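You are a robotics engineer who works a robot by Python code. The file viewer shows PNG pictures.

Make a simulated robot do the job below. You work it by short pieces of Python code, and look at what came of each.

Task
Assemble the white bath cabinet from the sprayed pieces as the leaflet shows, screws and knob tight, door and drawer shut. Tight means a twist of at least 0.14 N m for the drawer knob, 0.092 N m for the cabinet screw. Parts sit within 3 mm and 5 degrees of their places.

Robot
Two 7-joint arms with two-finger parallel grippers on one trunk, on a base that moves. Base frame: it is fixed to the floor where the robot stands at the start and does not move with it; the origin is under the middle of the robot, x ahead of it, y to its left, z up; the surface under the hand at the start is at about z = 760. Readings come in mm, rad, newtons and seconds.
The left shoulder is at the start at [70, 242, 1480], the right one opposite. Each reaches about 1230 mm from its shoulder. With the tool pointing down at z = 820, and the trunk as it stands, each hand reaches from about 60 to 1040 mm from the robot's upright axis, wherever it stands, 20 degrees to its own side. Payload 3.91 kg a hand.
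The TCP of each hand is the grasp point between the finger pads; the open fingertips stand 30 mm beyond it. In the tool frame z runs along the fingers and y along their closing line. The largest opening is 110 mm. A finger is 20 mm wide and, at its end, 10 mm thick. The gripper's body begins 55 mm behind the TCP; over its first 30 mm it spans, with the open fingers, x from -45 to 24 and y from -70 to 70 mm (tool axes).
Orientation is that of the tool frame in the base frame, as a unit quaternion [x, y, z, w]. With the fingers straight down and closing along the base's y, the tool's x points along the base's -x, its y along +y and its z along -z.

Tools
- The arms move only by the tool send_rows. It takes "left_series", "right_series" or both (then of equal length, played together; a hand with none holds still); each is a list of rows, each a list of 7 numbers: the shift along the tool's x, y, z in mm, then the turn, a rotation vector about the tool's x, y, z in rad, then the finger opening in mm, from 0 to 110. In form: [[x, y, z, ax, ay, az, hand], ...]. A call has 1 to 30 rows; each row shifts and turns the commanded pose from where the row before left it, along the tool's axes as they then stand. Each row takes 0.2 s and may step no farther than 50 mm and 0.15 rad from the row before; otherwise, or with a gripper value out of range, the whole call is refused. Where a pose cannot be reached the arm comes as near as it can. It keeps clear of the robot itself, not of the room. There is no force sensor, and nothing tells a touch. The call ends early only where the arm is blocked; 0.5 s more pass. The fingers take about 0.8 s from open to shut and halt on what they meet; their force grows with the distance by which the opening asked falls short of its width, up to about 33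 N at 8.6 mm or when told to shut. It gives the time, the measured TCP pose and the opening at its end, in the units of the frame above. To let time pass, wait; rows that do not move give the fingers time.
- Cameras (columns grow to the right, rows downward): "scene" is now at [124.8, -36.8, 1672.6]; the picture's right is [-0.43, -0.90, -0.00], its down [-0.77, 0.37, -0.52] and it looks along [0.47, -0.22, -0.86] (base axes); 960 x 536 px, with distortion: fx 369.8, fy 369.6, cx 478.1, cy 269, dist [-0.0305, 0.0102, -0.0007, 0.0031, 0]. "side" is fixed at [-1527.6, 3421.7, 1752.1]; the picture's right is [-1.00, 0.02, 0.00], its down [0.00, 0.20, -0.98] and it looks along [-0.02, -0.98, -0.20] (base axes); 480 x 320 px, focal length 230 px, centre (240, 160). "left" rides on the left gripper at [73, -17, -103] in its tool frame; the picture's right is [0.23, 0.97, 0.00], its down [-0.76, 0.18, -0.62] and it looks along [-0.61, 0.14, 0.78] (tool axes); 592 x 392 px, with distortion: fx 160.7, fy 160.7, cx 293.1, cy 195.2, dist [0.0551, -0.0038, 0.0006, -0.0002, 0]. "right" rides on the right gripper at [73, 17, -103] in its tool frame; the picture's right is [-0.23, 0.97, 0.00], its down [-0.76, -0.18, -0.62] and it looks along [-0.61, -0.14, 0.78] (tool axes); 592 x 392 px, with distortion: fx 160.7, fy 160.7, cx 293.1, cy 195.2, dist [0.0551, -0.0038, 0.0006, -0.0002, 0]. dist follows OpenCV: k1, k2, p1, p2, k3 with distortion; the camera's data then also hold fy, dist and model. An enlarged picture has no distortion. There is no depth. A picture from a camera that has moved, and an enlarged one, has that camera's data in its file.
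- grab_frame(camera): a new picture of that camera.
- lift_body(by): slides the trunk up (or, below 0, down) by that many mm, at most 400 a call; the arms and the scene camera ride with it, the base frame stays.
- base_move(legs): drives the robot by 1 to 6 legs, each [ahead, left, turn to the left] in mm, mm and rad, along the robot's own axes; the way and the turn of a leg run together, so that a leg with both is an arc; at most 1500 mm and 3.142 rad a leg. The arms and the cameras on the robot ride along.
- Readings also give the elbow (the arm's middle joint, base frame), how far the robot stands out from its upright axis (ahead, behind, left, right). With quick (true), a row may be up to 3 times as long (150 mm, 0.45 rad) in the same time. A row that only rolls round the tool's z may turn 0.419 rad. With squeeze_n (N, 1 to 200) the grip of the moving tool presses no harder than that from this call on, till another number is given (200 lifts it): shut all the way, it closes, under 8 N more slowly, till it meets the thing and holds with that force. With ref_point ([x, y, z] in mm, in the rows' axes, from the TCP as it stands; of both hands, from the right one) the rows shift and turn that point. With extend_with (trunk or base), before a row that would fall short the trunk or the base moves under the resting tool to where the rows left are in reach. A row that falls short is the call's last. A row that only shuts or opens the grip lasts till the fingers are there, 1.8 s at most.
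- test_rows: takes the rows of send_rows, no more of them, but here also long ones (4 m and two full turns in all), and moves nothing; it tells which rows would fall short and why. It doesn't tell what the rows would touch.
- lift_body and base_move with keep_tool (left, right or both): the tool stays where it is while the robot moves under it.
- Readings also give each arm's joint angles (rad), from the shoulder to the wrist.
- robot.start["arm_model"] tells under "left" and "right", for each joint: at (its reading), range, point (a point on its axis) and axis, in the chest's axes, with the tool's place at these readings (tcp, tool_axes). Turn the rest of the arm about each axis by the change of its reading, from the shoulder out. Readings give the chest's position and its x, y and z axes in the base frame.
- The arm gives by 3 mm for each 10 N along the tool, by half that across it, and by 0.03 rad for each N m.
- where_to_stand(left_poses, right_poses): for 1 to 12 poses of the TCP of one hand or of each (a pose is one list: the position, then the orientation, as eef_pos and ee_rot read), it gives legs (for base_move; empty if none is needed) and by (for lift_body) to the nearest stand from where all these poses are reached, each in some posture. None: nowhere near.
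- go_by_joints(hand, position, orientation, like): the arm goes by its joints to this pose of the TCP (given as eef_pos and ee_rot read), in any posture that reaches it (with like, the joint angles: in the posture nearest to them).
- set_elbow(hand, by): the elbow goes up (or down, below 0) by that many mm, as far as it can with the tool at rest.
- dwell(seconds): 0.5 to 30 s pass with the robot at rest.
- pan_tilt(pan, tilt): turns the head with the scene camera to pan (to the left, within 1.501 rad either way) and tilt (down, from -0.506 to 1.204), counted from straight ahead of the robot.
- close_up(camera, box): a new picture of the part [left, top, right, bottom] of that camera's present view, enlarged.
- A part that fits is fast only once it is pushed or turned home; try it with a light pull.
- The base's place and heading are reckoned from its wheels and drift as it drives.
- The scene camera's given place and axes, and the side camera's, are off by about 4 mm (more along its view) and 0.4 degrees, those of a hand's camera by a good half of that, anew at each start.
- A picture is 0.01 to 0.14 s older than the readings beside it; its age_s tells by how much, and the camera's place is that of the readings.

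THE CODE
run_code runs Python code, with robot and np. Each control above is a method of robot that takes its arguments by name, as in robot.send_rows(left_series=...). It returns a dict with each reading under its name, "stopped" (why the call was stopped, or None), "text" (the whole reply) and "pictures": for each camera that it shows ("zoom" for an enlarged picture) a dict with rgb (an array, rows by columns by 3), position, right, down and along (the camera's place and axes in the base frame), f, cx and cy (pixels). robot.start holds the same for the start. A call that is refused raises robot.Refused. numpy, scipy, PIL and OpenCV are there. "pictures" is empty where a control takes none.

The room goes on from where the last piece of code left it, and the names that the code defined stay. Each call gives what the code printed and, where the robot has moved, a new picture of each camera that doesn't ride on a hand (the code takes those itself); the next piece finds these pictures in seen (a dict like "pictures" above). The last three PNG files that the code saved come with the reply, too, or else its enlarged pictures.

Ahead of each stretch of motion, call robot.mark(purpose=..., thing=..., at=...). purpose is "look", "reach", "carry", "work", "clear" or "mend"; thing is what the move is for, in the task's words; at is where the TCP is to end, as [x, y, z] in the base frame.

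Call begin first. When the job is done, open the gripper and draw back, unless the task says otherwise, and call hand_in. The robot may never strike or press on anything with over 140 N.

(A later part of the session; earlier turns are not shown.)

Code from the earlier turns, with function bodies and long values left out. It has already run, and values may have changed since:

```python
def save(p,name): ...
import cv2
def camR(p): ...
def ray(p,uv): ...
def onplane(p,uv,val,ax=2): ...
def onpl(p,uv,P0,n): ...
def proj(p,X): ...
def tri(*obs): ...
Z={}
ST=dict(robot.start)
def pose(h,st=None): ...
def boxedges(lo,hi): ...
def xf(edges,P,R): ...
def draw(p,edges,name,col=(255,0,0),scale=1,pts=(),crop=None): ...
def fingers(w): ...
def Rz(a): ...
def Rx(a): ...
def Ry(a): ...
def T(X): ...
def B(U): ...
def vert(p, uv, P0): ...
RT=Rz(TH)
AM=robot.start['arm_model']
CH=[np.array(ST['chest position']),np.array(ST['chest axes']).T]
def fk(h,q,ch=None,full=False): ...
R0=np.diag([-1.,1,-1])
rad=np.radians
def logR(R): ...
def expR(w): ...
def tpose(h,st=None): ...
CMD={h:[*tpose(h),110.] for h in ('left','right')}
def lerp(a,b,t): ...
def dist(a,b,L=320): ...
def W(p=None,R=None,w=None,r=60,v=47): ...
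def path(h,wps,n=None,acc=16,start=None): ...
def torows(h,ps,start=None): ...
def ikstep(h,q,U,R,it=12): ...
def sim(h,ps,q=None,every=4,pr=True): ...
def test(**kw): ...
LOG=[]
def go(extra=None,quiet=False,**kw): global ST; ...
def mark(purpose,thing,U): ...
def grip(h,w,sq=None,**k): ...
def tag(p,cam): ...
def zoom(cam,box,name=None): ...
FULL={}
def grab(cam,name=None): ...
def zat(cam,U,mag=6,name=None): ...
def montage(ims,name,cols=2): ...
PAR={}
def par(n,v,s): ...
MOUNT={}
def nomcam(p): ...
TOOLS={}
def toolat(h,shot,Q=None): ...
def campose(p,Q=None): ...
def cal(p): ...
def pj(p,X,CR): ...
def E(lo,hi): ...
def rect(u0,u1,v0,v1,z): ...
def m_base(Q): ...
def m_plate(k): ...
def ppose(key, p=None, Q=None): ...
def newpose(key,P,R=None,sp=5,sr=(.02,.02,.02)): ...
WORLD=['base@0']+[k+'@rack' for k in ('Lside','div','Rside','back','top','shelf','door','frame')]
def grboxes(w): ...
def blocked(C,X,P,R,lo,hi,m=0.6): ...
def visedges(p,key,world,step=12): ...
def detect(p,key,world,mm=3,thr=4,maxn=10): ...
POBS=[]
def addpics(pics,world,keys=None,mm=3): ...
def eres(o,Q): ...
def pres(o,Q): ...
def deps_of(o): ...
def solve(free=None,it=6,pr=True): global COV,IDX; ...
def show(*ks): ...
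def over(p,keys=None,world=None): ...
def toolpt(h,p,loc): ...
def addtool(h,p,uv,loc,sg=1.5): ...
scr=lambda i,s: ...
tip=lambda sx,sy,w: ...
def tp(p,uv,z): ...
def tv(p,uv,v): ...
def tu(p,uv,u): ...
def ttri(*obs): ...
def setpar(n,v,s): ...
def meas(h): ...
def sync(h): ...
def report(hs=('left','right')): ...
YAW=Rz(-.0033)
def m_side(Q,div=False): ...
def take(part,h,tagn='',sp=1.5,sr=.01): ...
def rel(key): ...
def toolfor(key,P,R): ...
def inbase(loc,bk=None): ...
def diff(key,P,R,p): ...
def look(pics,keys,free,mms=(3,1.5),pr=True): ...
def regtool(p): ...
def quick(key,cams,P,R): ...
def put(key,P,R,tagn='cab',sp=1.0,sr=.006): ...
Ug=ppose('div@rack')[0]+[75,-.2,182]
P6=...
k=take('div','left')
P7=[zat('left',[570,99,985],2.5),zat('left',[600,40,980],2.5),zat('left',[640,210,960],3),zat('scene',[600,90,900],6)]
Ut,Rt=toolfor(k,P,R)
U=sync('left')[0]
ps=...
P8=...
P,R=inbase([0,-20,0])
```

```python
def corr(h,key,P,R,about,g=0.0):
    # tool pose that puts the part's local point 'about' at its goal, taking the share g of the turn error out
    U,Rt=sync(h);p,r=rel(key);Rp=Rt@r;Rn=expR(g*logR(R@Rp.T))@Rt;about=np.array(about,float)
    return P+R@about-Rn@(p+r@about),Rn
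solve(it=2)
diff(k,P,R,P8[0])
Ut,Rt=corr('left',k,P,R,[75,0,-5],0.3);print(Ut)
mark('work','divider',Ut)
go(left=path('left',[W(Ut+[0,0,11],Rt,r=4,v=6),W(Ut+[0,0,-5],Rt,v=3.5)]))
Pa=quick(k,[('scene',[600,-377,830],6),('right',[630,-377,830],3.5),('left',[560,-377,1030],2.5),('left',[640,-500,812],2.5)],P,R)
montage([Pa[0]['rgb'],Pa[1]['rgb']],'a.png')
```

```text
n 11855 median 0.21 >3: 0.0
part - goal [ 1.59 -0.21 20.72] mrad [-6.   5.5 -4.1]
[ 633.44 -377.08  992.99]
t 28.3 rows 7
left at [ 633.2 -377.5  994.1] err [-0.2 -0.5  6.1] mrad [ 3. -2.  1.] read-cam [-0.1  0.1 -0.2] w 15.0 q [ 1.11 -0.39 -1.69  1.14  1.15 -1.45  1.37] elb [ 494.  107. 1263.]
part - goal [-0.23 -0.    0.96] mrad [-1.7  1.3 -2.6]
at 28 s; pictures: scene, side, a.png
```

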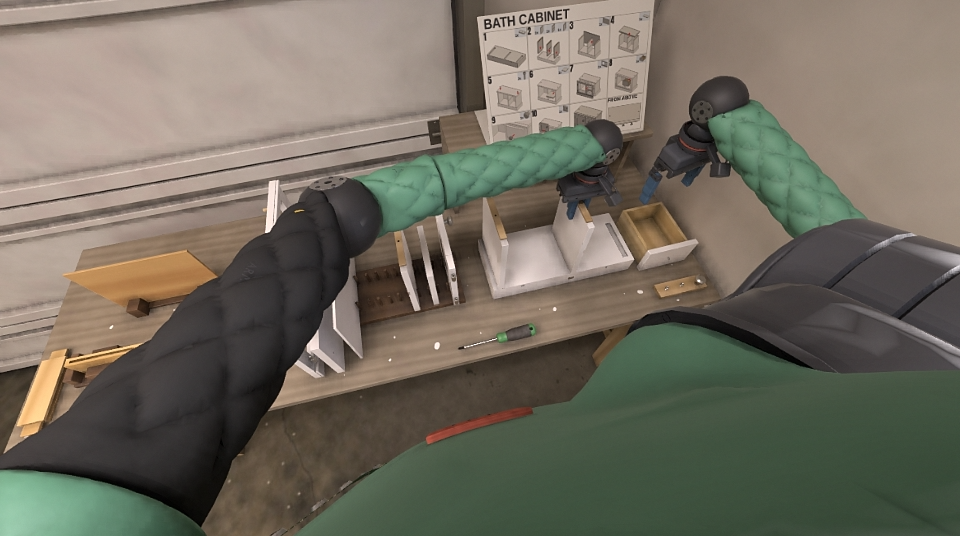

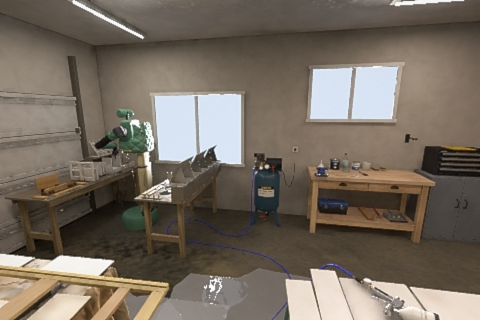

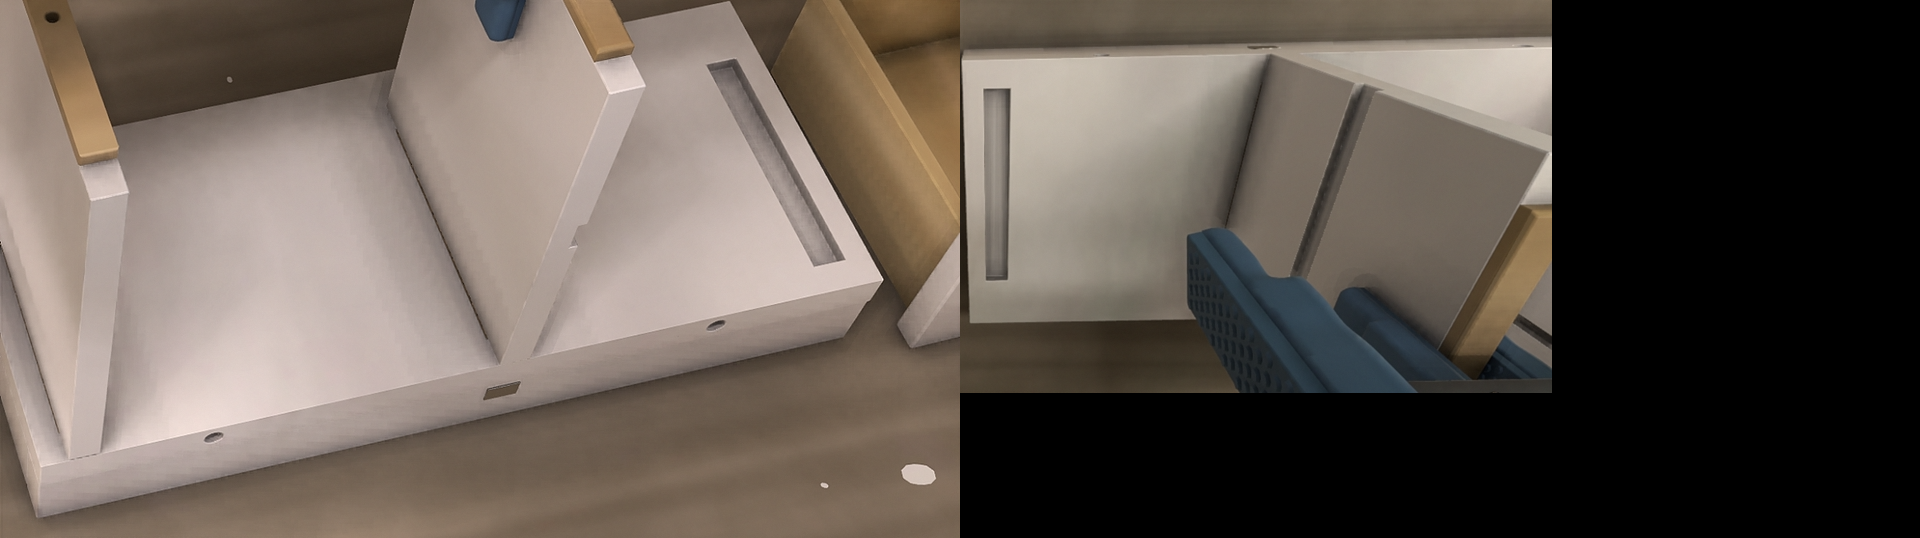

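```python
def release(h,U,R,w,v=5):
    ps=path(h,[W(U,R,v=v)]);ps.append((ps[-1][0],ps[-1][1],float(w)));return go(**{h:ps})
mark('clear','divider',Ut)
release('left',Ut+[0,0,-1],Rt,34);put(k,P,R)
sync('right')
Ug=ppose('Rside@rack')[0]+[85,-.3,182]
pl=path('left',[W(Ut+[0,0,100],Rt,r=30,v=35),W([648,230,1092],YAW@R0,30)])
pr=path('right',[W([620,-300,1090],YAW@R0,70,r=100),W([Ug[0],Ug[1],1085],YAW@R0,34,r=50),W(Ug+[0,0,70])])
pr=[tuple(CMD['right'])]*5+pr
print(len(pl),len(pr),[int(pl[min(i,len(pl)-1)][0][1]-pr[i][0][1]) for i in range(len(pr))])
sim('right',pr)
pl=pl+[pl[-1]]*(len(pr)-len(pl))
print(robot.test_rows(left_series=torows('left',pl),right_series=torows('right',pr))['text'])
mark('reach','right side panel',Ug+[0,0,70])
go(left=pl,right=pr)
P9=[zat('scene',U_,6) for U_ in ([600,-177,900],[640,-450,900],[600,60,900])]+[zat('right',[600,47,980],3),zat('right',[700,47,980],3),zat('right',[640,-60,950],3),zat('right',[640,200,960],3),zat('left',[600,203,970],2.5),zat('left',[620,50,980],2.5),zat('left',[600,310,1040],2)]
look(P9,None,['div@cab']);solve(it=2);show('cam_scene','cam_left','cam_right','base@0','Lside@cab','div@cab','Rside@rack','back@rack','d_side','d_back')
montage([over(p) for p in (P9[3],P9[4],P9[7],P9[8])],'a.png')
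```

```text
t 29.4 rows 3
left at [ 633.  -377.9  992.5] err [-0.4 -0.8  0.5] mrad [ 4. -1. -1.] read-cam [-0.3  1.2 -0.2] w 34.2 q [ 1.11 -0.39 -1.69  1.14  1.14 -1.45  1.37] elb [ 494.  114. 1264.]
19 22 [173, 173, 173, 182, 224, 261, 284, 293, 293, 294, 295, 295, 294, 293, 292, 291, 282, 258, 219, 189, 183, 182]
3 [ 583. -551. 1082.] [-0.43  0.89  0.51  2.07  1.01 -1.83  0.1 ] elb [ 100. -666. 1169.] wr [ 574. -548. 1279.] 
7 [ 592. -486. 1084.] [-0.33  0.88  0.38  2.13  0.99 -1.87  0.28] elb [ 131. -656. 1155.] wr [ 584. -482. 1281.] 
11 [ 617. -309. 1089.] [ 0.02  0.83 -0.06  2.21  0.93 -1.96  0.73] elb [ 244. -603. 1115.] wr [ 608. -306. 1286.] 
15 [ 634. -127. 1088.] [ 0.38  0.7  -0.53  2.17  0.89 -2.    1.06] elb [ 371. -512. 1098.] wr [ 625. -124. 1284.] 
19 [ 648.   41. 1064.] [ 0.6   0.5  -0.83  2.    0.83 -1.97  1.23] elb [ 456. -390. 1091.] wr [ 639.   44. 1261.] 
21 [ 648.   47. 1035.] [ 0.58  0.49 -0.85  1.97  0.8  -1.92  1.22] elb [ 449. -388. 1084.] wr [ 639.   50. 1232.] 
every row is in reach
STOPPED stopped in row 7 (right hand): the arm was blocked; the commanded pose is now the measured one t: 31.1
left_eef_pos: [553.5, -442.2, 1093.1]
left_ee_rot: [0.105, 0.994, -0.001, 0.004]
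left_width: 34.2
left_joint angles: [1.21, -0.26, -1.59, 1.391, 1.201, -1.574, 1.44]
left_elbow: [549.1, 69.6, 1295.2]
right_eef_pos: [456.2, -660.0, 1081.5]
right_ee_rot: [0.001, 1.0, 0.004, -0.001]
right_width: 105.0
right_joint angles: [-0.436, 0.888, 0.513, 2.077, 1.012, -1.826, 0.112]
right_elbow: [-39.3, -676.0, 1169.2]
left joints allow a turn about the tool's z of: [4.363, -1.745]
right joints allow a turn about the tool's z of: [2.967, -3.316]
trunk travel left (down, up): [-925.0, 15.0]
robot x, y, heading: [-3.3, -0.9, -0.003]
stands out: [649.0, 270.0, 315.0, 771.0]
chest position: [8.5, -11.3, 1478.5]
chest axes: [[1.0, 0.0005, -0.0058], [-0.0005, 1.0, 0.0076], [0.0058, -0.0076, 1.0]]
head pan, tilt: [-0.445, 1.019]
stopped in row 7 (right hand): the arm was blocked; the commanded pose is now the measured one
t 31.1 rows 22
left at [ 631.3 -320.3 1094. ] err [ -16.7 -550.3    2. ] mrad [  1. -11.  -0.] read-cam [ 0.9  0.6 -0.9] w 34.2 q [ 1.21 -0.26 -1.59  1.39  1.2  -1.57  1.44] elb [ 523.  180. 1295.]
right at [ 581.6 -552.8 1081.1] err [ -66.6 -599.9   46.2] mrad [  6.   0. 206.] read-cam [-0.1  0.   0.4] w 105.0 q [-0.44  0.89  0.51  2.08  1.01 -1.83  0.11] elb [ 100. -670. 1169.]
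n 1735 median 0.32 >3: 0.01
n 14100 median 0.22 >3: 0.0
cam_scene [-1.1  0.6  5.9 -2.6  0.2  6. ] +- [0.6 0.6 0.7 0.7 0.7 0.6]
cam_left [-1.1  0.8  0.8  4.6 -0.1  3.3] +- [0.1 0.3 0.4 0.7 0.6 0.6]
cam_right [ 1.2 -0.6  0.9  5.5  2.7  2.6] +- [0.2 0.3 0.4 0.8 0.7 0.6]
base@0 [ 556.7 -357.6  809.9   -0.    -0.1   -4.1] +- [0.3 0.2 0.5 0.2 0.2 0.6]
Lside@cab [ 557.8 -177.9  810.9   -1.8    0.5   -1. ] +- [0.3 0.2 0.5 0.9 1.2 1.2]
div@cab [ 556.  -377.2  810.6    1.3    2.1   -0.7] +- [0.4 0.3 0.5 1.5 1.7 2.2]
Rside@rack [563.2  47.3 782.6   0.9   0.2  -4.7] +- [0.3 0.3 0.5 0.6 0.8 0.9]
back@rack [649.  202.9 775.    1.   -0.2  -3.8] +- [0.4 0.4 0.8 1.1 0.9 0.8]
d_side [169.7  14.8 199.3  14.8 134.6   6.1 149.8] +- [0.2 0.  0.2 0.1 0.2 0.1 0.3]
d_back [353.5   5.7 198.9] +- [0.4 0.1 0.6]
at 31 s; pictures: scene, side, a.png
```

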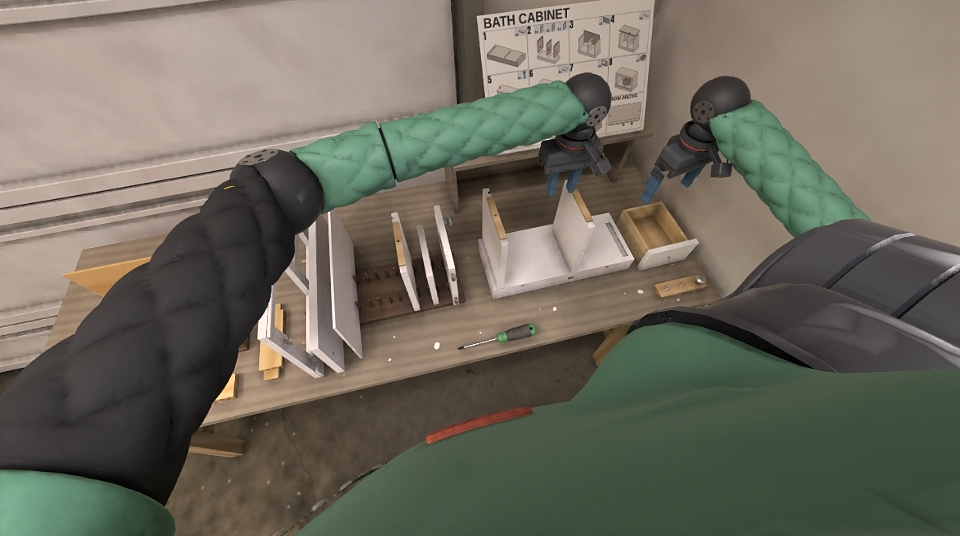

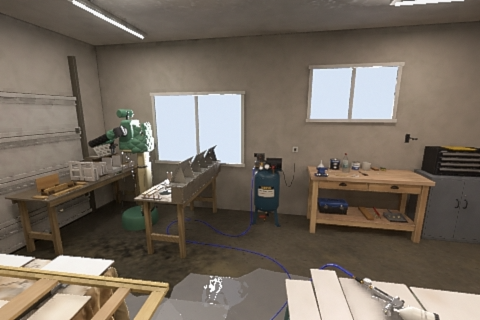

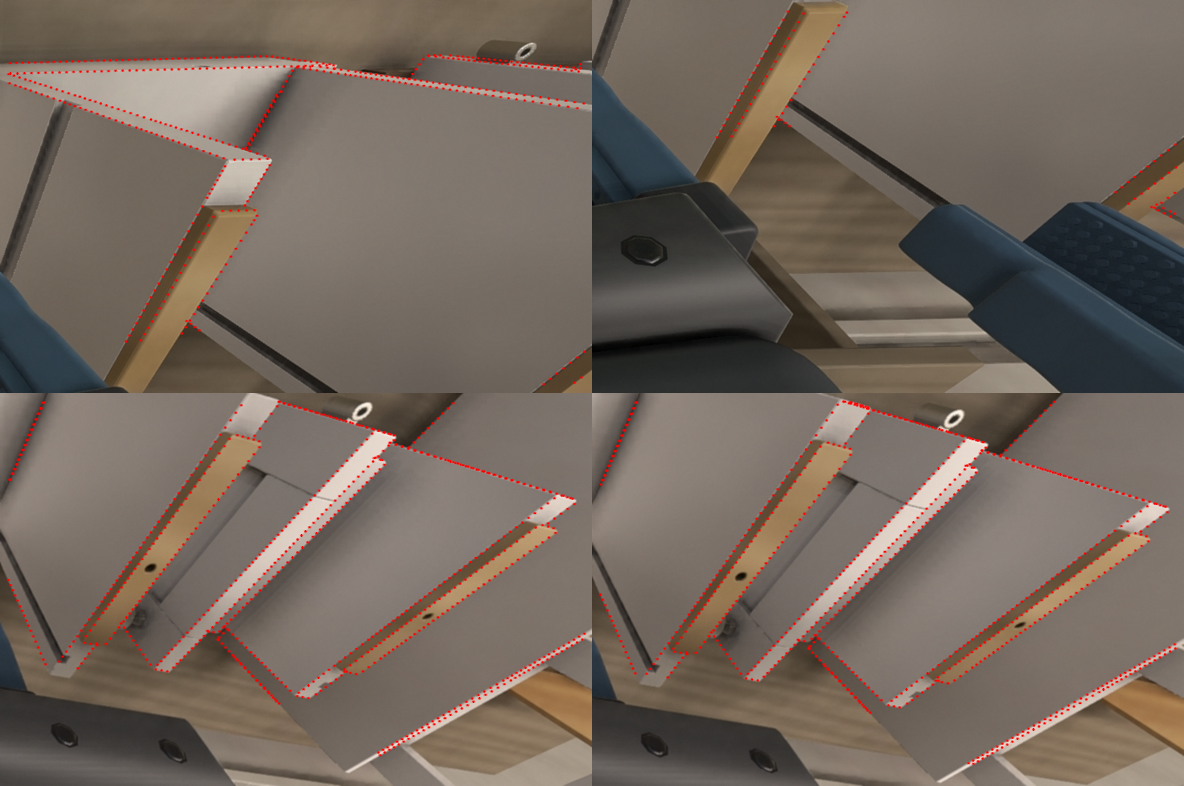

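```python
def go(extra=None,quiet=False,**kw):
    global ST
    n=max(len(v) for v in kw.values())
    kw={h:list(v)+[v[-1]]*(n-len(v)) for h,v in kw.items()}
    for k in range(0,n,30):
        r=robot.send_rows(**{h+'_series':torows(h,ps[k:k+30]) for h,ps in kw.items()},**(extra or {}))
        upd(r)
        for h,ps in kw.items(): CMD[h]=list(ps[k:k+30][-1])
        if r['stopped']:
            print('STOPPED',r['stopped']);report(kw.keys())
            for h in kw: sync(h)
            raise RuntimeError('stopped')
    if not quiet: print('t',ST['t'],'rows',n);report(kw.keys())
    return r
def upd(r):
    global ST
    ST={**ST,**{a:b for a,b in r.items() if a!='pictures'}};LOG.append(ST)
sync('left');sync('right');CMD['left'][2]=34;CMD['right'][2]=105
q1=zoom('side',[60,140,140,193]);q2=zoom('side',[100,90,180,143]);q3=zoom('side',[205,190,285,243]);q4=zoom('side',[80,185,160,238])
up=lambda p,s=2:cv2.resize(p['rgb'],None,fx=s,fy=s,interpolation=cv2.INTER_CUBIC)
montage([up(q) for q in (q1,q2,q3,q4)],'a.png')
zoom('scene',[700,130,960,330],'b.png');grab('right','c.png')
```

```text
at 31 s; pictures: a.png, b.png, c.png
```

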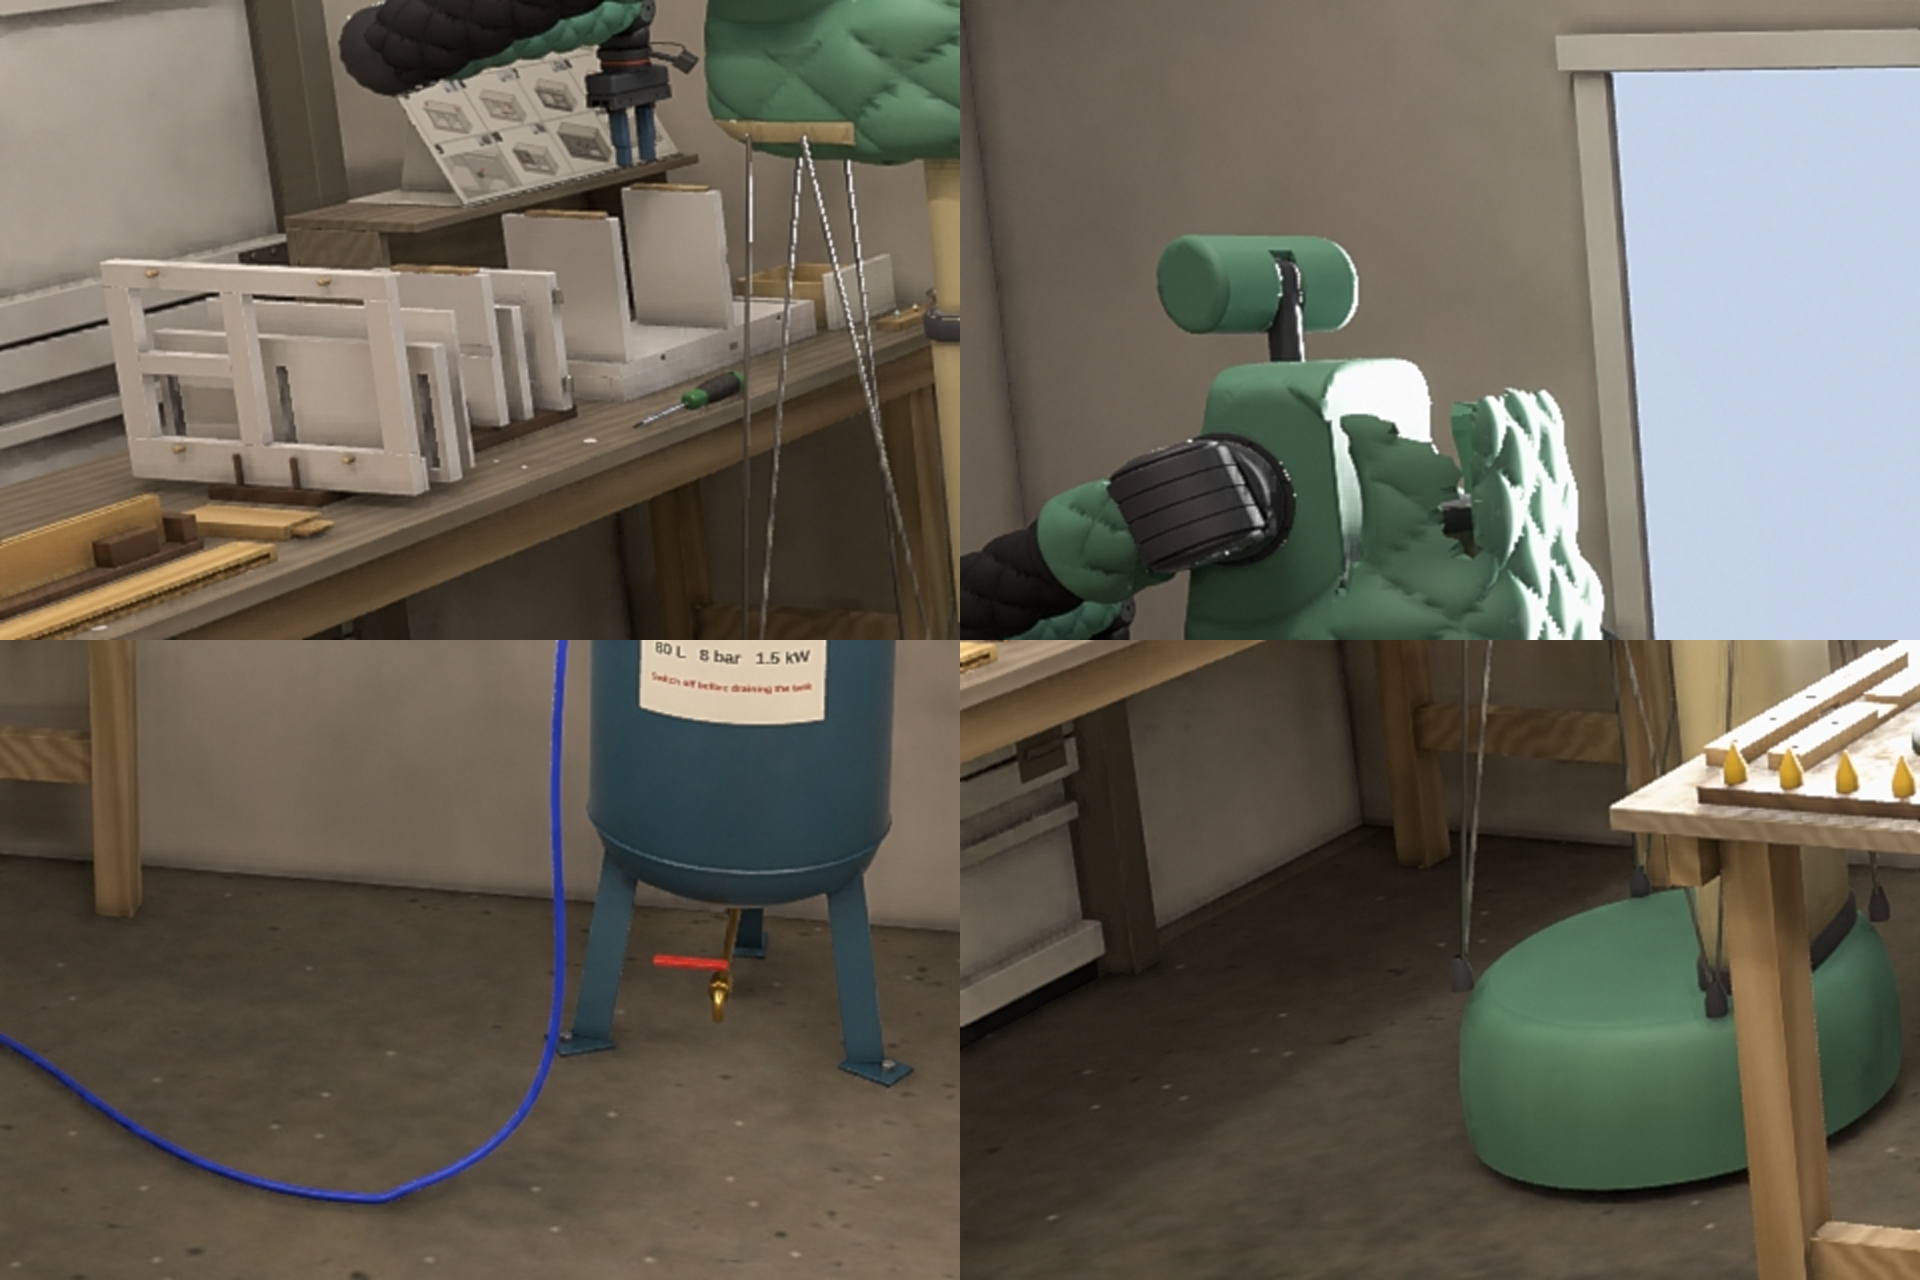

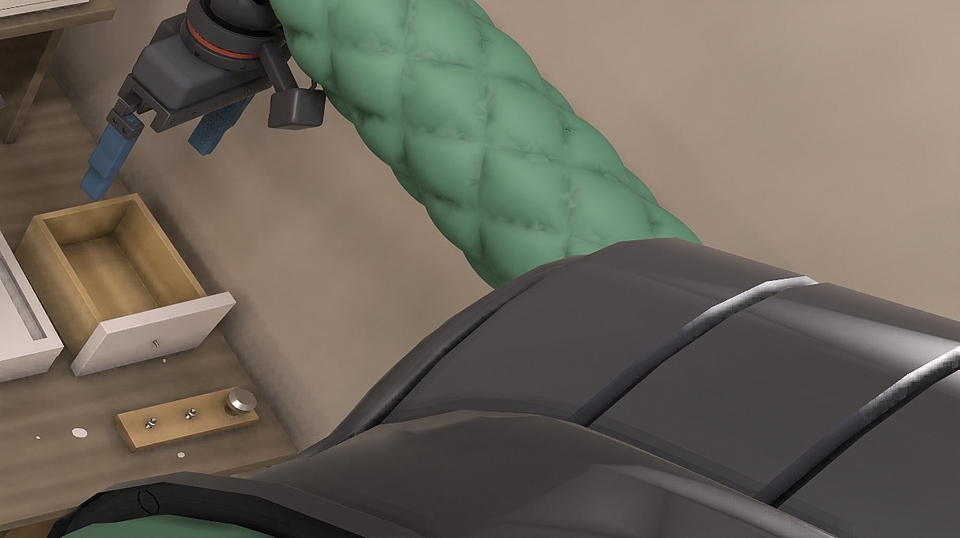

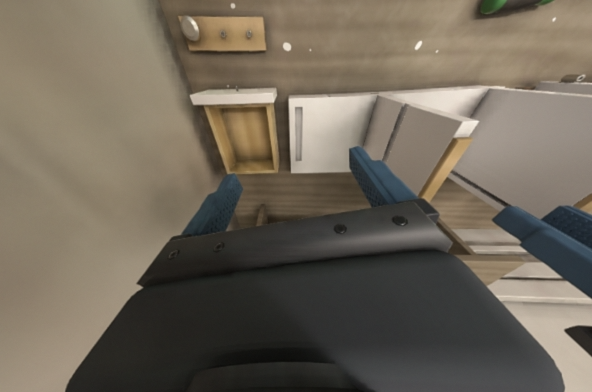

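```python
def fixed(X): return lambda Q:np.array(X,float)
Pf,Rf=ppose('frame@rack');L,t,H=PAR['d_frame'];Pl,Rl=ppose('Lside@cab');Pd,Rd=ppose('div@cab')
for uv,X in [((102,261),Pf+Rf@[L/2,t/2,H]),((386,269),Pf+Rf@[-L/2,t/2,H]),((413,495),Pf+Rf@[-L/2,t/2,0]),((133,477),Pf+Rf@[L/2,t/2,0]),((502,214),Pl+Rl@[170,7.5,200]),((611,220),Pl+Rl@[0,7.5,200]),((621,187),Pd+Rd@[150,7.5,200]),((714,193),Pd+Rd@[0,7.5,200])]:
    POBS.append((q1,(np.array(uv)+.5)/2-.5,fixed(X),1.0,[]))
solve(['cam_side']);show('cam_side');print([pres(o,PAR).round(1).tolist() for o in POBS[-8:]])
print('corner',tp(q4,(201,92),0),'junction',[tp(q3,uv,0) for uv in [(0,107.5),(287,132),(479,146)]],tp(q4,(470,114),0),'leg',tp(q4,(232,114),0))
print('corner ray',[tu(Z['w3'],(266,72),u) for u in (1150,1200)])
```

```text
n 16 median 0.31 >3: 0.0
cam_side [ 0.3  0.9 -0.8 -1.  -1.7 -3. ] +- [4.8 4.8 4.6 1.8 1.1 2.7]
[[-0.7, -0.3], [-0.1, 3.0], [0.6, 0.3], [-0.0, -0.3], [0.0, -0.0], [-0.1, -0.6], [0.3, 0.7], [-0.1, -0.4]]
corner [1132.79 -780.53    0.  ] junction [array([-803.95, -780.81,    0.  ]), array([-1703.58,  -775.96,     0.  ]), array([-2266.63,  -789.19,     0.  ])] [ 146.55 -782.89    0.  ] leg [ 899.63 -633.88    0.  ]
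corner ray [array([1150.  , -794.08, 1128.42]), array([1200.  , -832.61, 1101.93])]
at 31 s; pictures: none, as the robot has not moved
```

```python
print('rear table',tp(q4,(326,84),760),tp(q4,(326,84),800),tp(q4,(460,3),760),tp(q4,(460,3),800))
def setCH(st=None):
    global CH
    st=st or ST;CH=[np.array(st['chest position']),np.array(st['chest axes']).T]
def ikn(h,q,U,R,lim=1.8):
    q,e=ikstep(h,q,U,R)
    for _ in range(8):
        if abs(q[5])<=lim+.005: break
        X,Rt,P,A=fk(h,q,full=True);J=np.vstack([np.cross(A,X-P).T/300,A.T]);n=np.linalg.svd(J)[2][-1]
        if abs(n[5])<.03: break
        q=q+n*np.clip((np.sign(q[5])*lim-q[5])/n[5],-.15,.15);q,e=ikstep(h,q,U,R)
    return q,e
def sim(h,ps,q=None,every=4,pr=True):
    q=np.array(ST[h+'_joint angles'] if q is None else q);mv=1e9;me=0;mm=9
    lo,hi=np.array(AM[h]['range']).T
    for i,b in enumerate(ps):
        q,e=ikn(h,q,b[0],b[1]);P=T(fk(h,q,full=True)[2]);mv=min(mv,P[3][1]);me=max(me,e);mm=min(mm,np.minimum(q-lo,hi-q).min())
        if pr and (i%every==every-1 or i==len(ps)-1): print(i,b[0].round(),q.round(2),'elb',P[3].round(),'wr',P[5].round(),'ERR %.2f'%e if e>0.01 else '')
    if pr: print('min elbow v',round(mv),'max err',round(me,3),'limit margin',round(mm,2))
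    return q,mv,me,mm
RH=Ry(-np.pi/2)@R0
seqR=[('pick',[648,47,965],R0),('lift',[648,47,1215],R0),('over',[642,-538,1240],R0),('place',[642,-538,990],R0),('screw',[467,-667,1000],R0),('screw',[467,-667,820],R0),('knob',[463,-714,830],R0),('up',[467,-667,1060],R0),('drive',[637,-537,1235],R0),('drive',[637,-177,1235],R0)]
seqL=[('pick',[649,203,955],R0),('lift',[649,203,1200],R0),('over',[712,-357,1200],Rz(-1.57)@R0),('place',[712,-357,985],Rz(-1.57)@R0),('up',[712,-357,1100],R0),('top',[648,255,1100],R0),('top',[648,255,920],R0),('up',[500,0,1100],R0),('sd',[450,-170,800],R0)]
for u0,v0,hd in [(0,0,11.8),(0,100,11.8),(0,150,11.8),(0,100,-5),(0,120,-12),(0,150,-20)]:
    Rb=RT@Rz(rad(hd));CH=[B([u0,v0,0])+Rb@[13,-4,1479],Rb]
    print('stand',u0,v0,hd)
    for h,seq in(('right',seqR),('left',seqL)):
        q=np.array(ST[h+'_joint angles']);X,Rt_=fk(h,q);cur=(T(X),RT.T@Rt_,0);o=[]
        for nm,U,R_ in seq:
            ps=path(h,[W(U,R_)],start=cur,acc=100);q,mv,me,mm=sim(h,ps,q,pr=False);cur=ps[-1];o.append('%s:%s%s m%.2f'%(nm,int(mv) if h=='right' else '',' ERR' if me>.01 else '',mm))
        print('  ',h,' | '.join(o))
setCH()
```

```text
rear table [-518.55  793.44  760.  ] [-586.21  884.    800.  ] [-503.89  285.19  760.  ] [-572.14  396.25  800.  ]
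stand 0 0 11.8
   right pick:-674 m0.20 | lift:-436 m0.20 | over:-755 m0.22 | place:-754 m0.47 | screw:-754 m0.51 | screw:-755 m0.55 | knob:-750 m0.80 | up:-755 m0.46 | drive:-753 m0.42 | drive:-752 m0.23
   left pick: m0.21 | lift: m0.43 | over: m0.02 | place: ERR m0.00 | up: ERR m0.00 | top: m0.08 | top: m0.43 | up: m0.21 | sd: m0.24
stand 0 100 11.8
   right pick:-573 m0.20 | lift:-427 m0.20 | over:-654 m0.23 | place:-654 m0.61 | screw:-654 m0.68 | screw:-654 m0.72 | knob:-650 m0.87 | up:-654 m0.59 | drive:-649 m0.58 | drive:-651 m0.26
   left pick: m0.21 | lift: m0.40 | over: ERR m0.01 | place: ERR m0.01 | up: ERR m0.01 | top: ERR m0.01 | top: m0.60 | up: m0.49 | sd: m0.21
stand 0 150 11.8
   right pick:-522 m0.21 | lift:-418 m0.21 | over:-603 m0.23 | place:-603 m0.69 | screw:-603 m0.68 | screw:-604 m0.73 | knob:-599 m0.80 | up:-604 m0.60 | drive:-593 m0.59 | drive:-598 m0.27
   left pick: m0.21 | lift: m0.38 | over: ERR m0.05 | place: ERR m0.05 | up: ERR m0.05 | top: ERR m0.03 | top: m0.46 | up: m0.39 | sd: m0.03
stand 0 100 -5
   right pick:-579 m0.20 | lift:-415 m0.21 | over:-675 m0.21 | place:-674 m0.46 | screw:-687 m0.75 | screw:-686 m0.78 | knob:-674 m1.03 | up:-687 m0.69 | drive:-687 m0.41 | drive:-673 m0.23
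   left pick: m0.21 | lift: m0.38 | over: m0.17 | place: m0.11 | up: m0.12 | top: m0.23 | top: m0.43 | up: m0.34 | sd: m0.38
stand 0 120 -12
   right pick:-556 m0.20 | lift:-403 m0.20 | over:-651 m0.21 | place:-649 m0.40 | screw:-666 m0.71 | screw:-665 m0.86 | knob:-647 m1.07 | up:-668 m0.77 | drive:-668 m0.35 | drive:-648 m0.23
   left pick: m0.20 | lift: m0.32 | over: m0.29 | place: m0.23 | up: m0.24 | top: m0.35 | top: m0.37 | up: m0.30 | sd: m0.35
stand 0 150 -20
   right pick:-520 m0.20 | lift:-384 m0.21 | over:-611 m0.21 | place:-609 m0.37 | screw:-627 m0.64 | screw:-625 m0.78 | knob:-601 m0.95 | up:-632 m0.67 | drive:-632 m0.32 | drive:-609 m0.23
   left pick: m0.20 | lift: m0.27 | over: m0.29 | place: m0.36 | up: m0.36 | top: m0.29 | top: m0.32 | up: m0.27 | sd: m0.32
at 31 s; pictures: none, as the robot has not moved
```

```python
ODO=[]
PIV=np.array([600.,-200,0])
def odoname(shot):
    n=None
    for s,k_ in ODO:
        if shot>=s: n=k_
    return n
def odo(shot,U,R,Q):
    n=odoname(shot)
    if n is None: return U,R
    x=Q[n];E_=expR(x[3:]);return PIV+x[:3]+E_@(U-PIV),E_@R
def toolat(h,shot,Q=None):
    Q=Q or PAR;U,R=TOOLS[(h,shot)];k_='n_%s_%d'%(h,shot)
    if k_ in Q: U,R=U+Q[k_][:3],expR(Q[k_][3:])@R
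    return odo(shot,U,R,Q)
def campose(p,Q=None):
    Q=Q or PAR;C,R=nomcam(p);k_='n_%s_%d'%(p['cam'],p['shot'])
    if k_ in Q:
        E_=expR(Q[k_][3:]);c0=TOOLS[(p['cam'],p['shot'])][0] if p['cam'] in MOUNT else C
        C=c0+Q[k_][:3]+E_@(C-c0);R=E_@R
    if p['cam']!='side': C,R=odo(p['shot'],C,R,Q)
    d=Q['cam_'+p['cam']];return C+R@d[:3],R@expR(d[3:])
_deps0=deps_of
def deps_of(o):
    d=_deps0(o);n=odoname(o[0]['shot'])
    if n: d.add(n)
    return d
mark('mend','room for the right elbow',CMD['right'][0]+[0,180,0])
r=robot.base_move(legs=[[36,176,0]]);upd(r);print(r['stopped'],r['robot x, y, heading']);report()
if not r['stopped']:
    r=robot.base_move(legs=[[0,0,-0.586]],keep_tool='both');upd(r);print(r['text']);setCH();report()
```

```text
None [34.5, 171.5, 0.001]
left at [ 632.3 -139.4 1094.8] err [  1.1 181.3   1.2] mrad [-5.  1.  1.] read-cam [ 0.8  0.2 -0.5] w 34.2 q [ 1.21 -0.25 -1.59  1.4   1.2  -1.57  1.44] elb [ 524.  358. 1298.]
right at [ 582.8 -371.  1084.2] err [  1.4 181.7   3.3] mrad [-5.  1.  1.] read-cam [ 0.6 -0.3 -0.3] w 105.0 q [-0.43  0.89  0.51  2.08  1.01 -1.83  0.12] elb [ 103. -492. 1170.]
t: 38.5
left_eef_pos: [595.1, -261.8, 1094.2]
left_ee_rot: [0.101, 0.995, -0.003, 0.003]
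left_width: 34.2
left_joint angles: [1.192, 0.408, -1.47, 1.777, 1.203, -1.581, 1.721]
left_elbow: [723.7, 231.7, 1294.6]
right_eef_pos: [500.9, -481.1, 1082.5]
right_ee_rot: [-0.002, 1.0, 0.002, -0.004]
right_width: 105.0
right_joint angles: [0.548, 0.614, -0.506, 1.827, 0.831, -1.967, 0.03]
right_elbow: [25.1, -462.8, 1110.9]
trunk travel left (down, up): [-925.0, 15.0]
robot x, y, heading: [37.6, 166.7, -0.576]
stands out: [812.0, 270.0, 496.0, 640.0]
chest position: [45.6, 162.2, 1479.9]
chest axes: [[0.8391, -0.5439, -0.0098], [0.544, 0.8391, 0.0018], [0.0073, -0.0068, 1.0]]
head pan, tilt: [-0.445, 1.019]
left at [ 635.5 -135.1 1094.2] err [  4.3 185.6   0.5] mrad [-7.  2.  8.] read-cam [ 0.6  0.6 -0. ] w 34.2 q [ 1.19  0.41 -1.47  1.78  1.2  -1.58  1.72] elb [ 661.  375. 1295.]
right at [ 588.4 -368.2 1083.5] err [  7.  184.6   2.6] mrad [-3.  5.  7.] read-cam [ 0.3 -0.3 -1. ] w 105.0 q [ 0.55  0.61 -0.51  1.83  0.83 -1.97  0.03] elb [ 119. -448. 1111.]
at 39 s; pictures: scene, side
```

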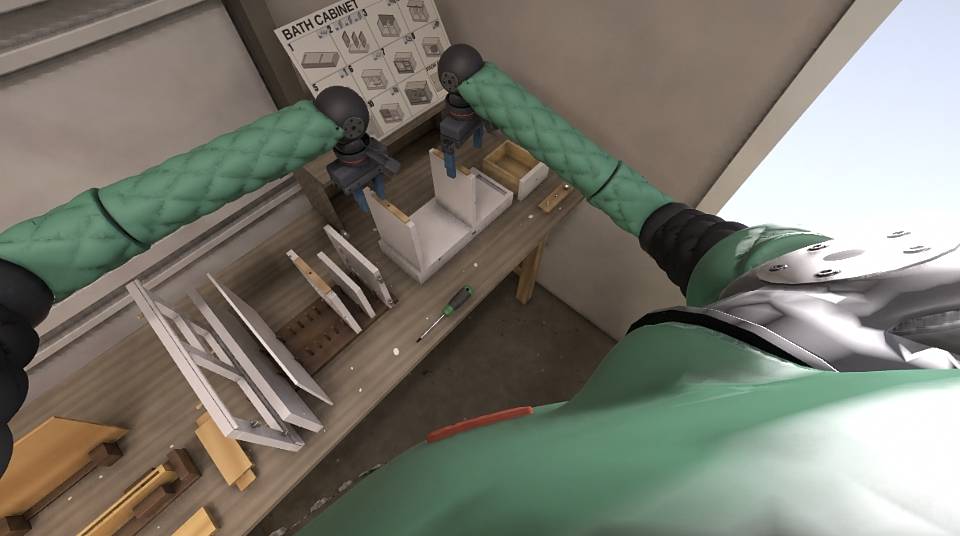

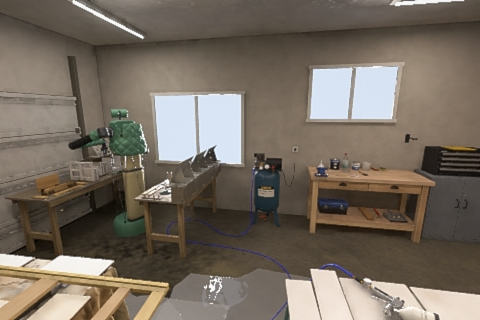

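```python
ODO.append((len(LOG),'odo1'));par('odo1',[0]*6,np.array([15,15,.5,.0007,.0007,.02]))
PA=[zat('scene',U_,5) for U_ in ([600,-177,850],[600,-450,850],[600,0,870],[520,250,880],[780,250,930])]+[zat('right',[600,-520,812],2.5),zat('right',[600,-280,850],2.5),zat('left',[600,-177,950],2),zat('left',[600,0,930],2.5)]
montage([over(p,world=WORLD) for p in PA[:4]],'a.png')
```

```text
at 39 s; pictures: a.png
```

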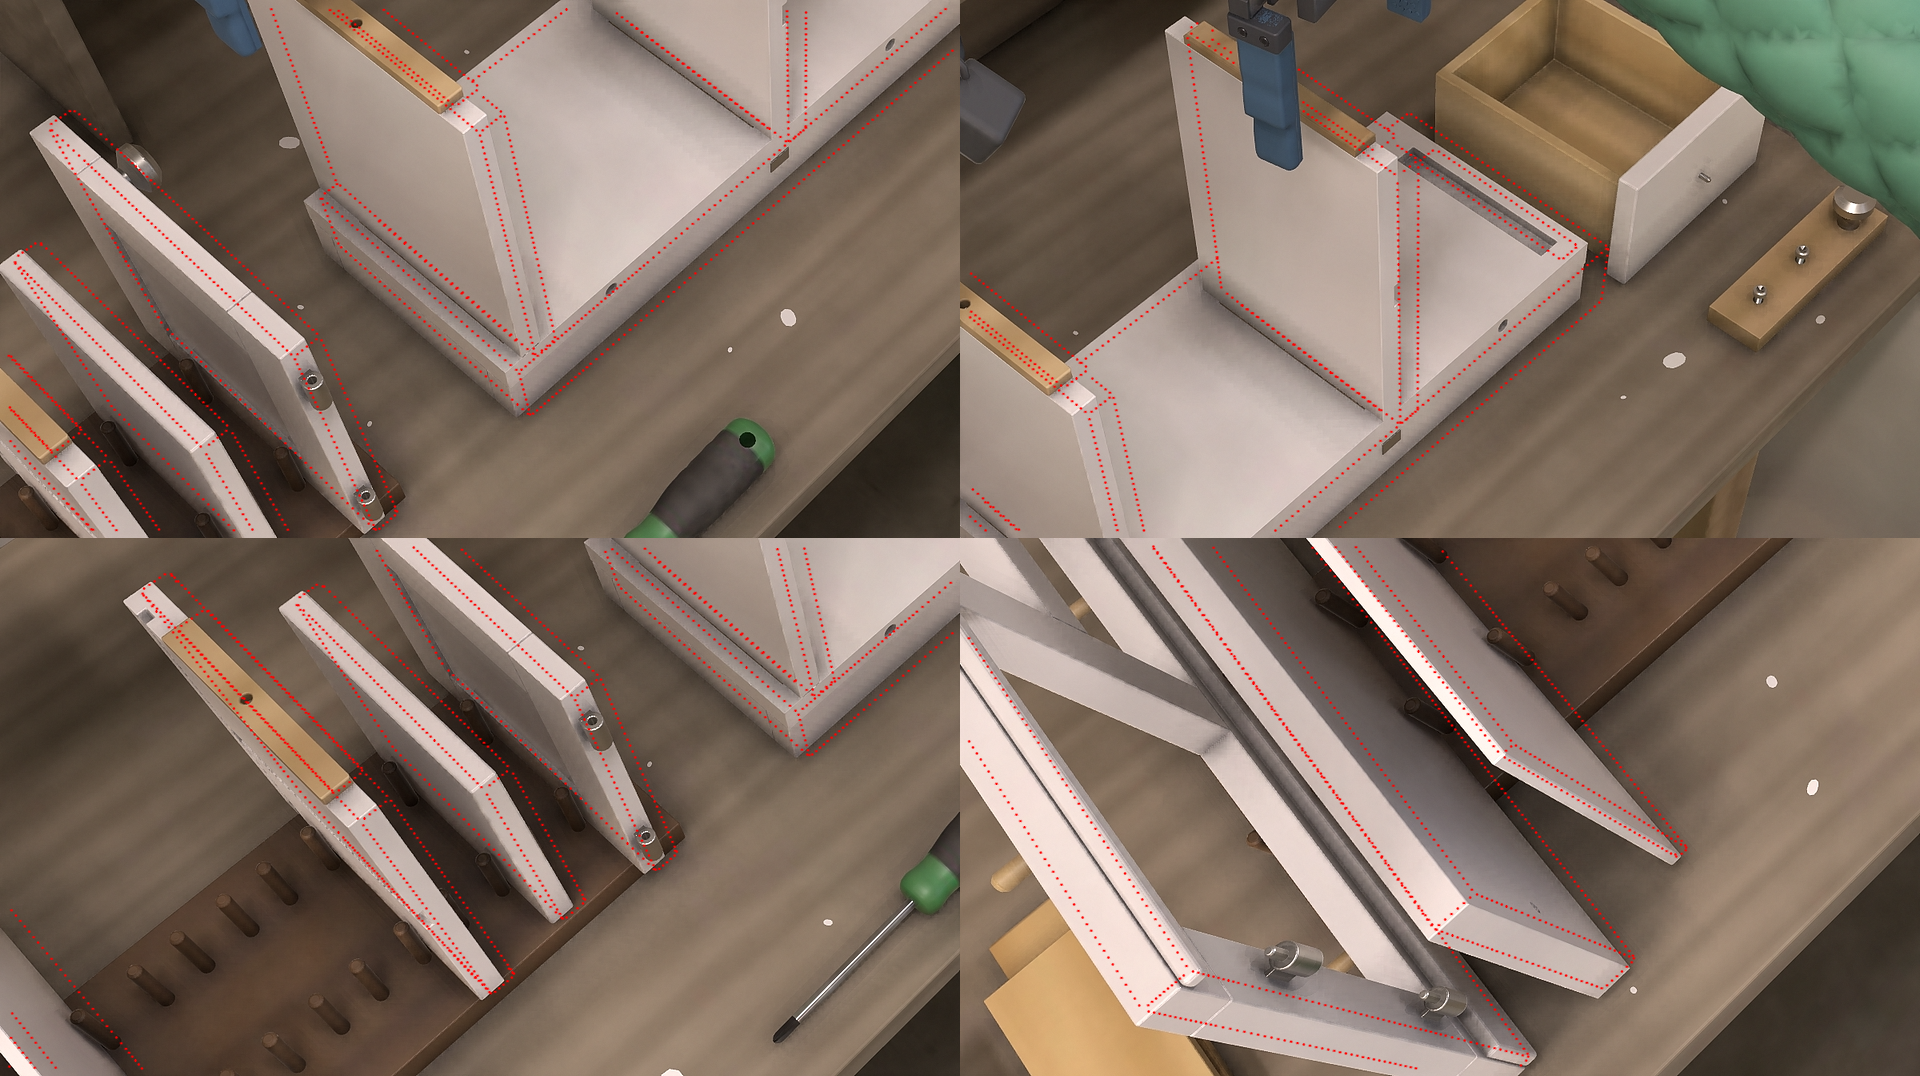

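```python
n0=len(POBS);Pb,Rb=ppose('base@0');Pf,Rf=ppose('frame@rack');Pr,Rr=ppose('Rside@rack')
for p,uv,X in [(PA[0],(511,376),Pb+Rb@[0,200,0]),(PA[1],(1587-960,243),Pb+Rb@[0,-200,0]),(PA[3],(1137-960,1025-538),Pf+Rf@[-L/2,t/2,H]),(PA[2],(123,601-538),Pr+Rr@[170,7.5,199.5])]: POBS.append((p,np.array(uv,float),fixed(X),2.0,[]))
solve(['odo1']);show('odo1');del POBS[n0:]
look(PA,None,['odo1'],(3,2,1.2));solve(it=3)
show('odo1','cam_scene','cam_left','cam_right','base@0','Lside@cab','div@cab','Rside@rack','back@rack','top@rack','frame@rack','d_base','d_side','d_back','d_top','d_shelf','d_door','d_frame')
montage([over(p,world=WORLD) for p in PA[:4]],'a.png');print(T(B([0,0,0])+onplane(FULL['scene'],(530,270),0)))
```

```text
n 8 median 0.54 >3: 0.0
odo1 [ -4.6  -5.8   0.1  -0.   -0.1 -15.5] +- [1.  0.8 0.5 0.7 0.7 1.8]
n 2060 median 0.27 >3: 0.0
n 16176 median 0.22 >3: 0.0
odo1 [ -6.3  -6.2  -0.1  -0.4   0.1 -16.7] +- [0.6 0.6 0.3 0.4 0.5 0.6]
cam_scene [-1.2  0.7  5.8 -2.4  0.2  6.1] +- [0.6 0.6 0.6 0.6 0.6 0.5]
cam_left [-1.1  0.8  0.7  4.5 -0.1  3.5] +- [0.1 0.3 0.4 0.6 0.6 0.6]
cam_right [ 1.2 -0.6  0.8  5.2  2.6  2.3] +- [0.2 0.3 0.4 0.7 0.6 0.6]
base@0 [ 556.7 -357.6  809.9   -0.    -0.1   -4.3] +- [0.3 0.2 0.5 0.2 0.2 0.6]
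Lside@cab [ 557.8 -177.8  810.9   -1.4    0.1   -1.6] +- [0.3 0.2 0.5 0.8 1.  1.1]
div@cab [ 556.1 -377.   810.5    2.     1.9   -1. ] +- [0.3 0.3 0.5 1.1 1.4 1.7]
Rside@rack [563.2  47.4 782.6   1.    0.2  -4.8] +- [0.3 0.3 0.5 0.6 0.7 0.8]
back@rack [649.  203.  775.2   0.6  -0.3  -4. ] +- [0.4 0.3 0.7 0.9 0.8 0.8]
top@rack [649.  254.7 775.2  -0.1   0.1  -4.3] +- [0.4 0.4 1.2 1.7 0.9 0.9]
frame@rack [649.4 310.9 773.9   3.8   0.1  -4.2] +- [0.5 0.5 1.5 1.5 0.9 0.9]
d_base [169.4 399.8  50.   14.3 135.1 179.9 -19.9  15.6] +- [0.1 0.2 0.2 0.1 0.2 0.1 0.1 0.1]
d_side [169.7  14.8 199.4  14.8 134.6   6.1 149.7] +- [0.2 0.  0.2 0.1 0.2 0.1 0.2]
d_back [353.5   5.7 198.7] +- [0.4 0.1 0.5]
d_top [399.8  17.6 170.1] +- [0.5 0.1 1.1]
d_shelf [151.3  15.  149.8] +- [0.3 0.1 0.7]
d_door [189.6  14.8 184.8] +- [0.3 0.1 0.4]
d_frame [399.3  16.1 269.9] +- [0.5 0.1 1.4]
[ 591.92 -820.17   -0.  ]
at 39 s; pictures: a.png
```

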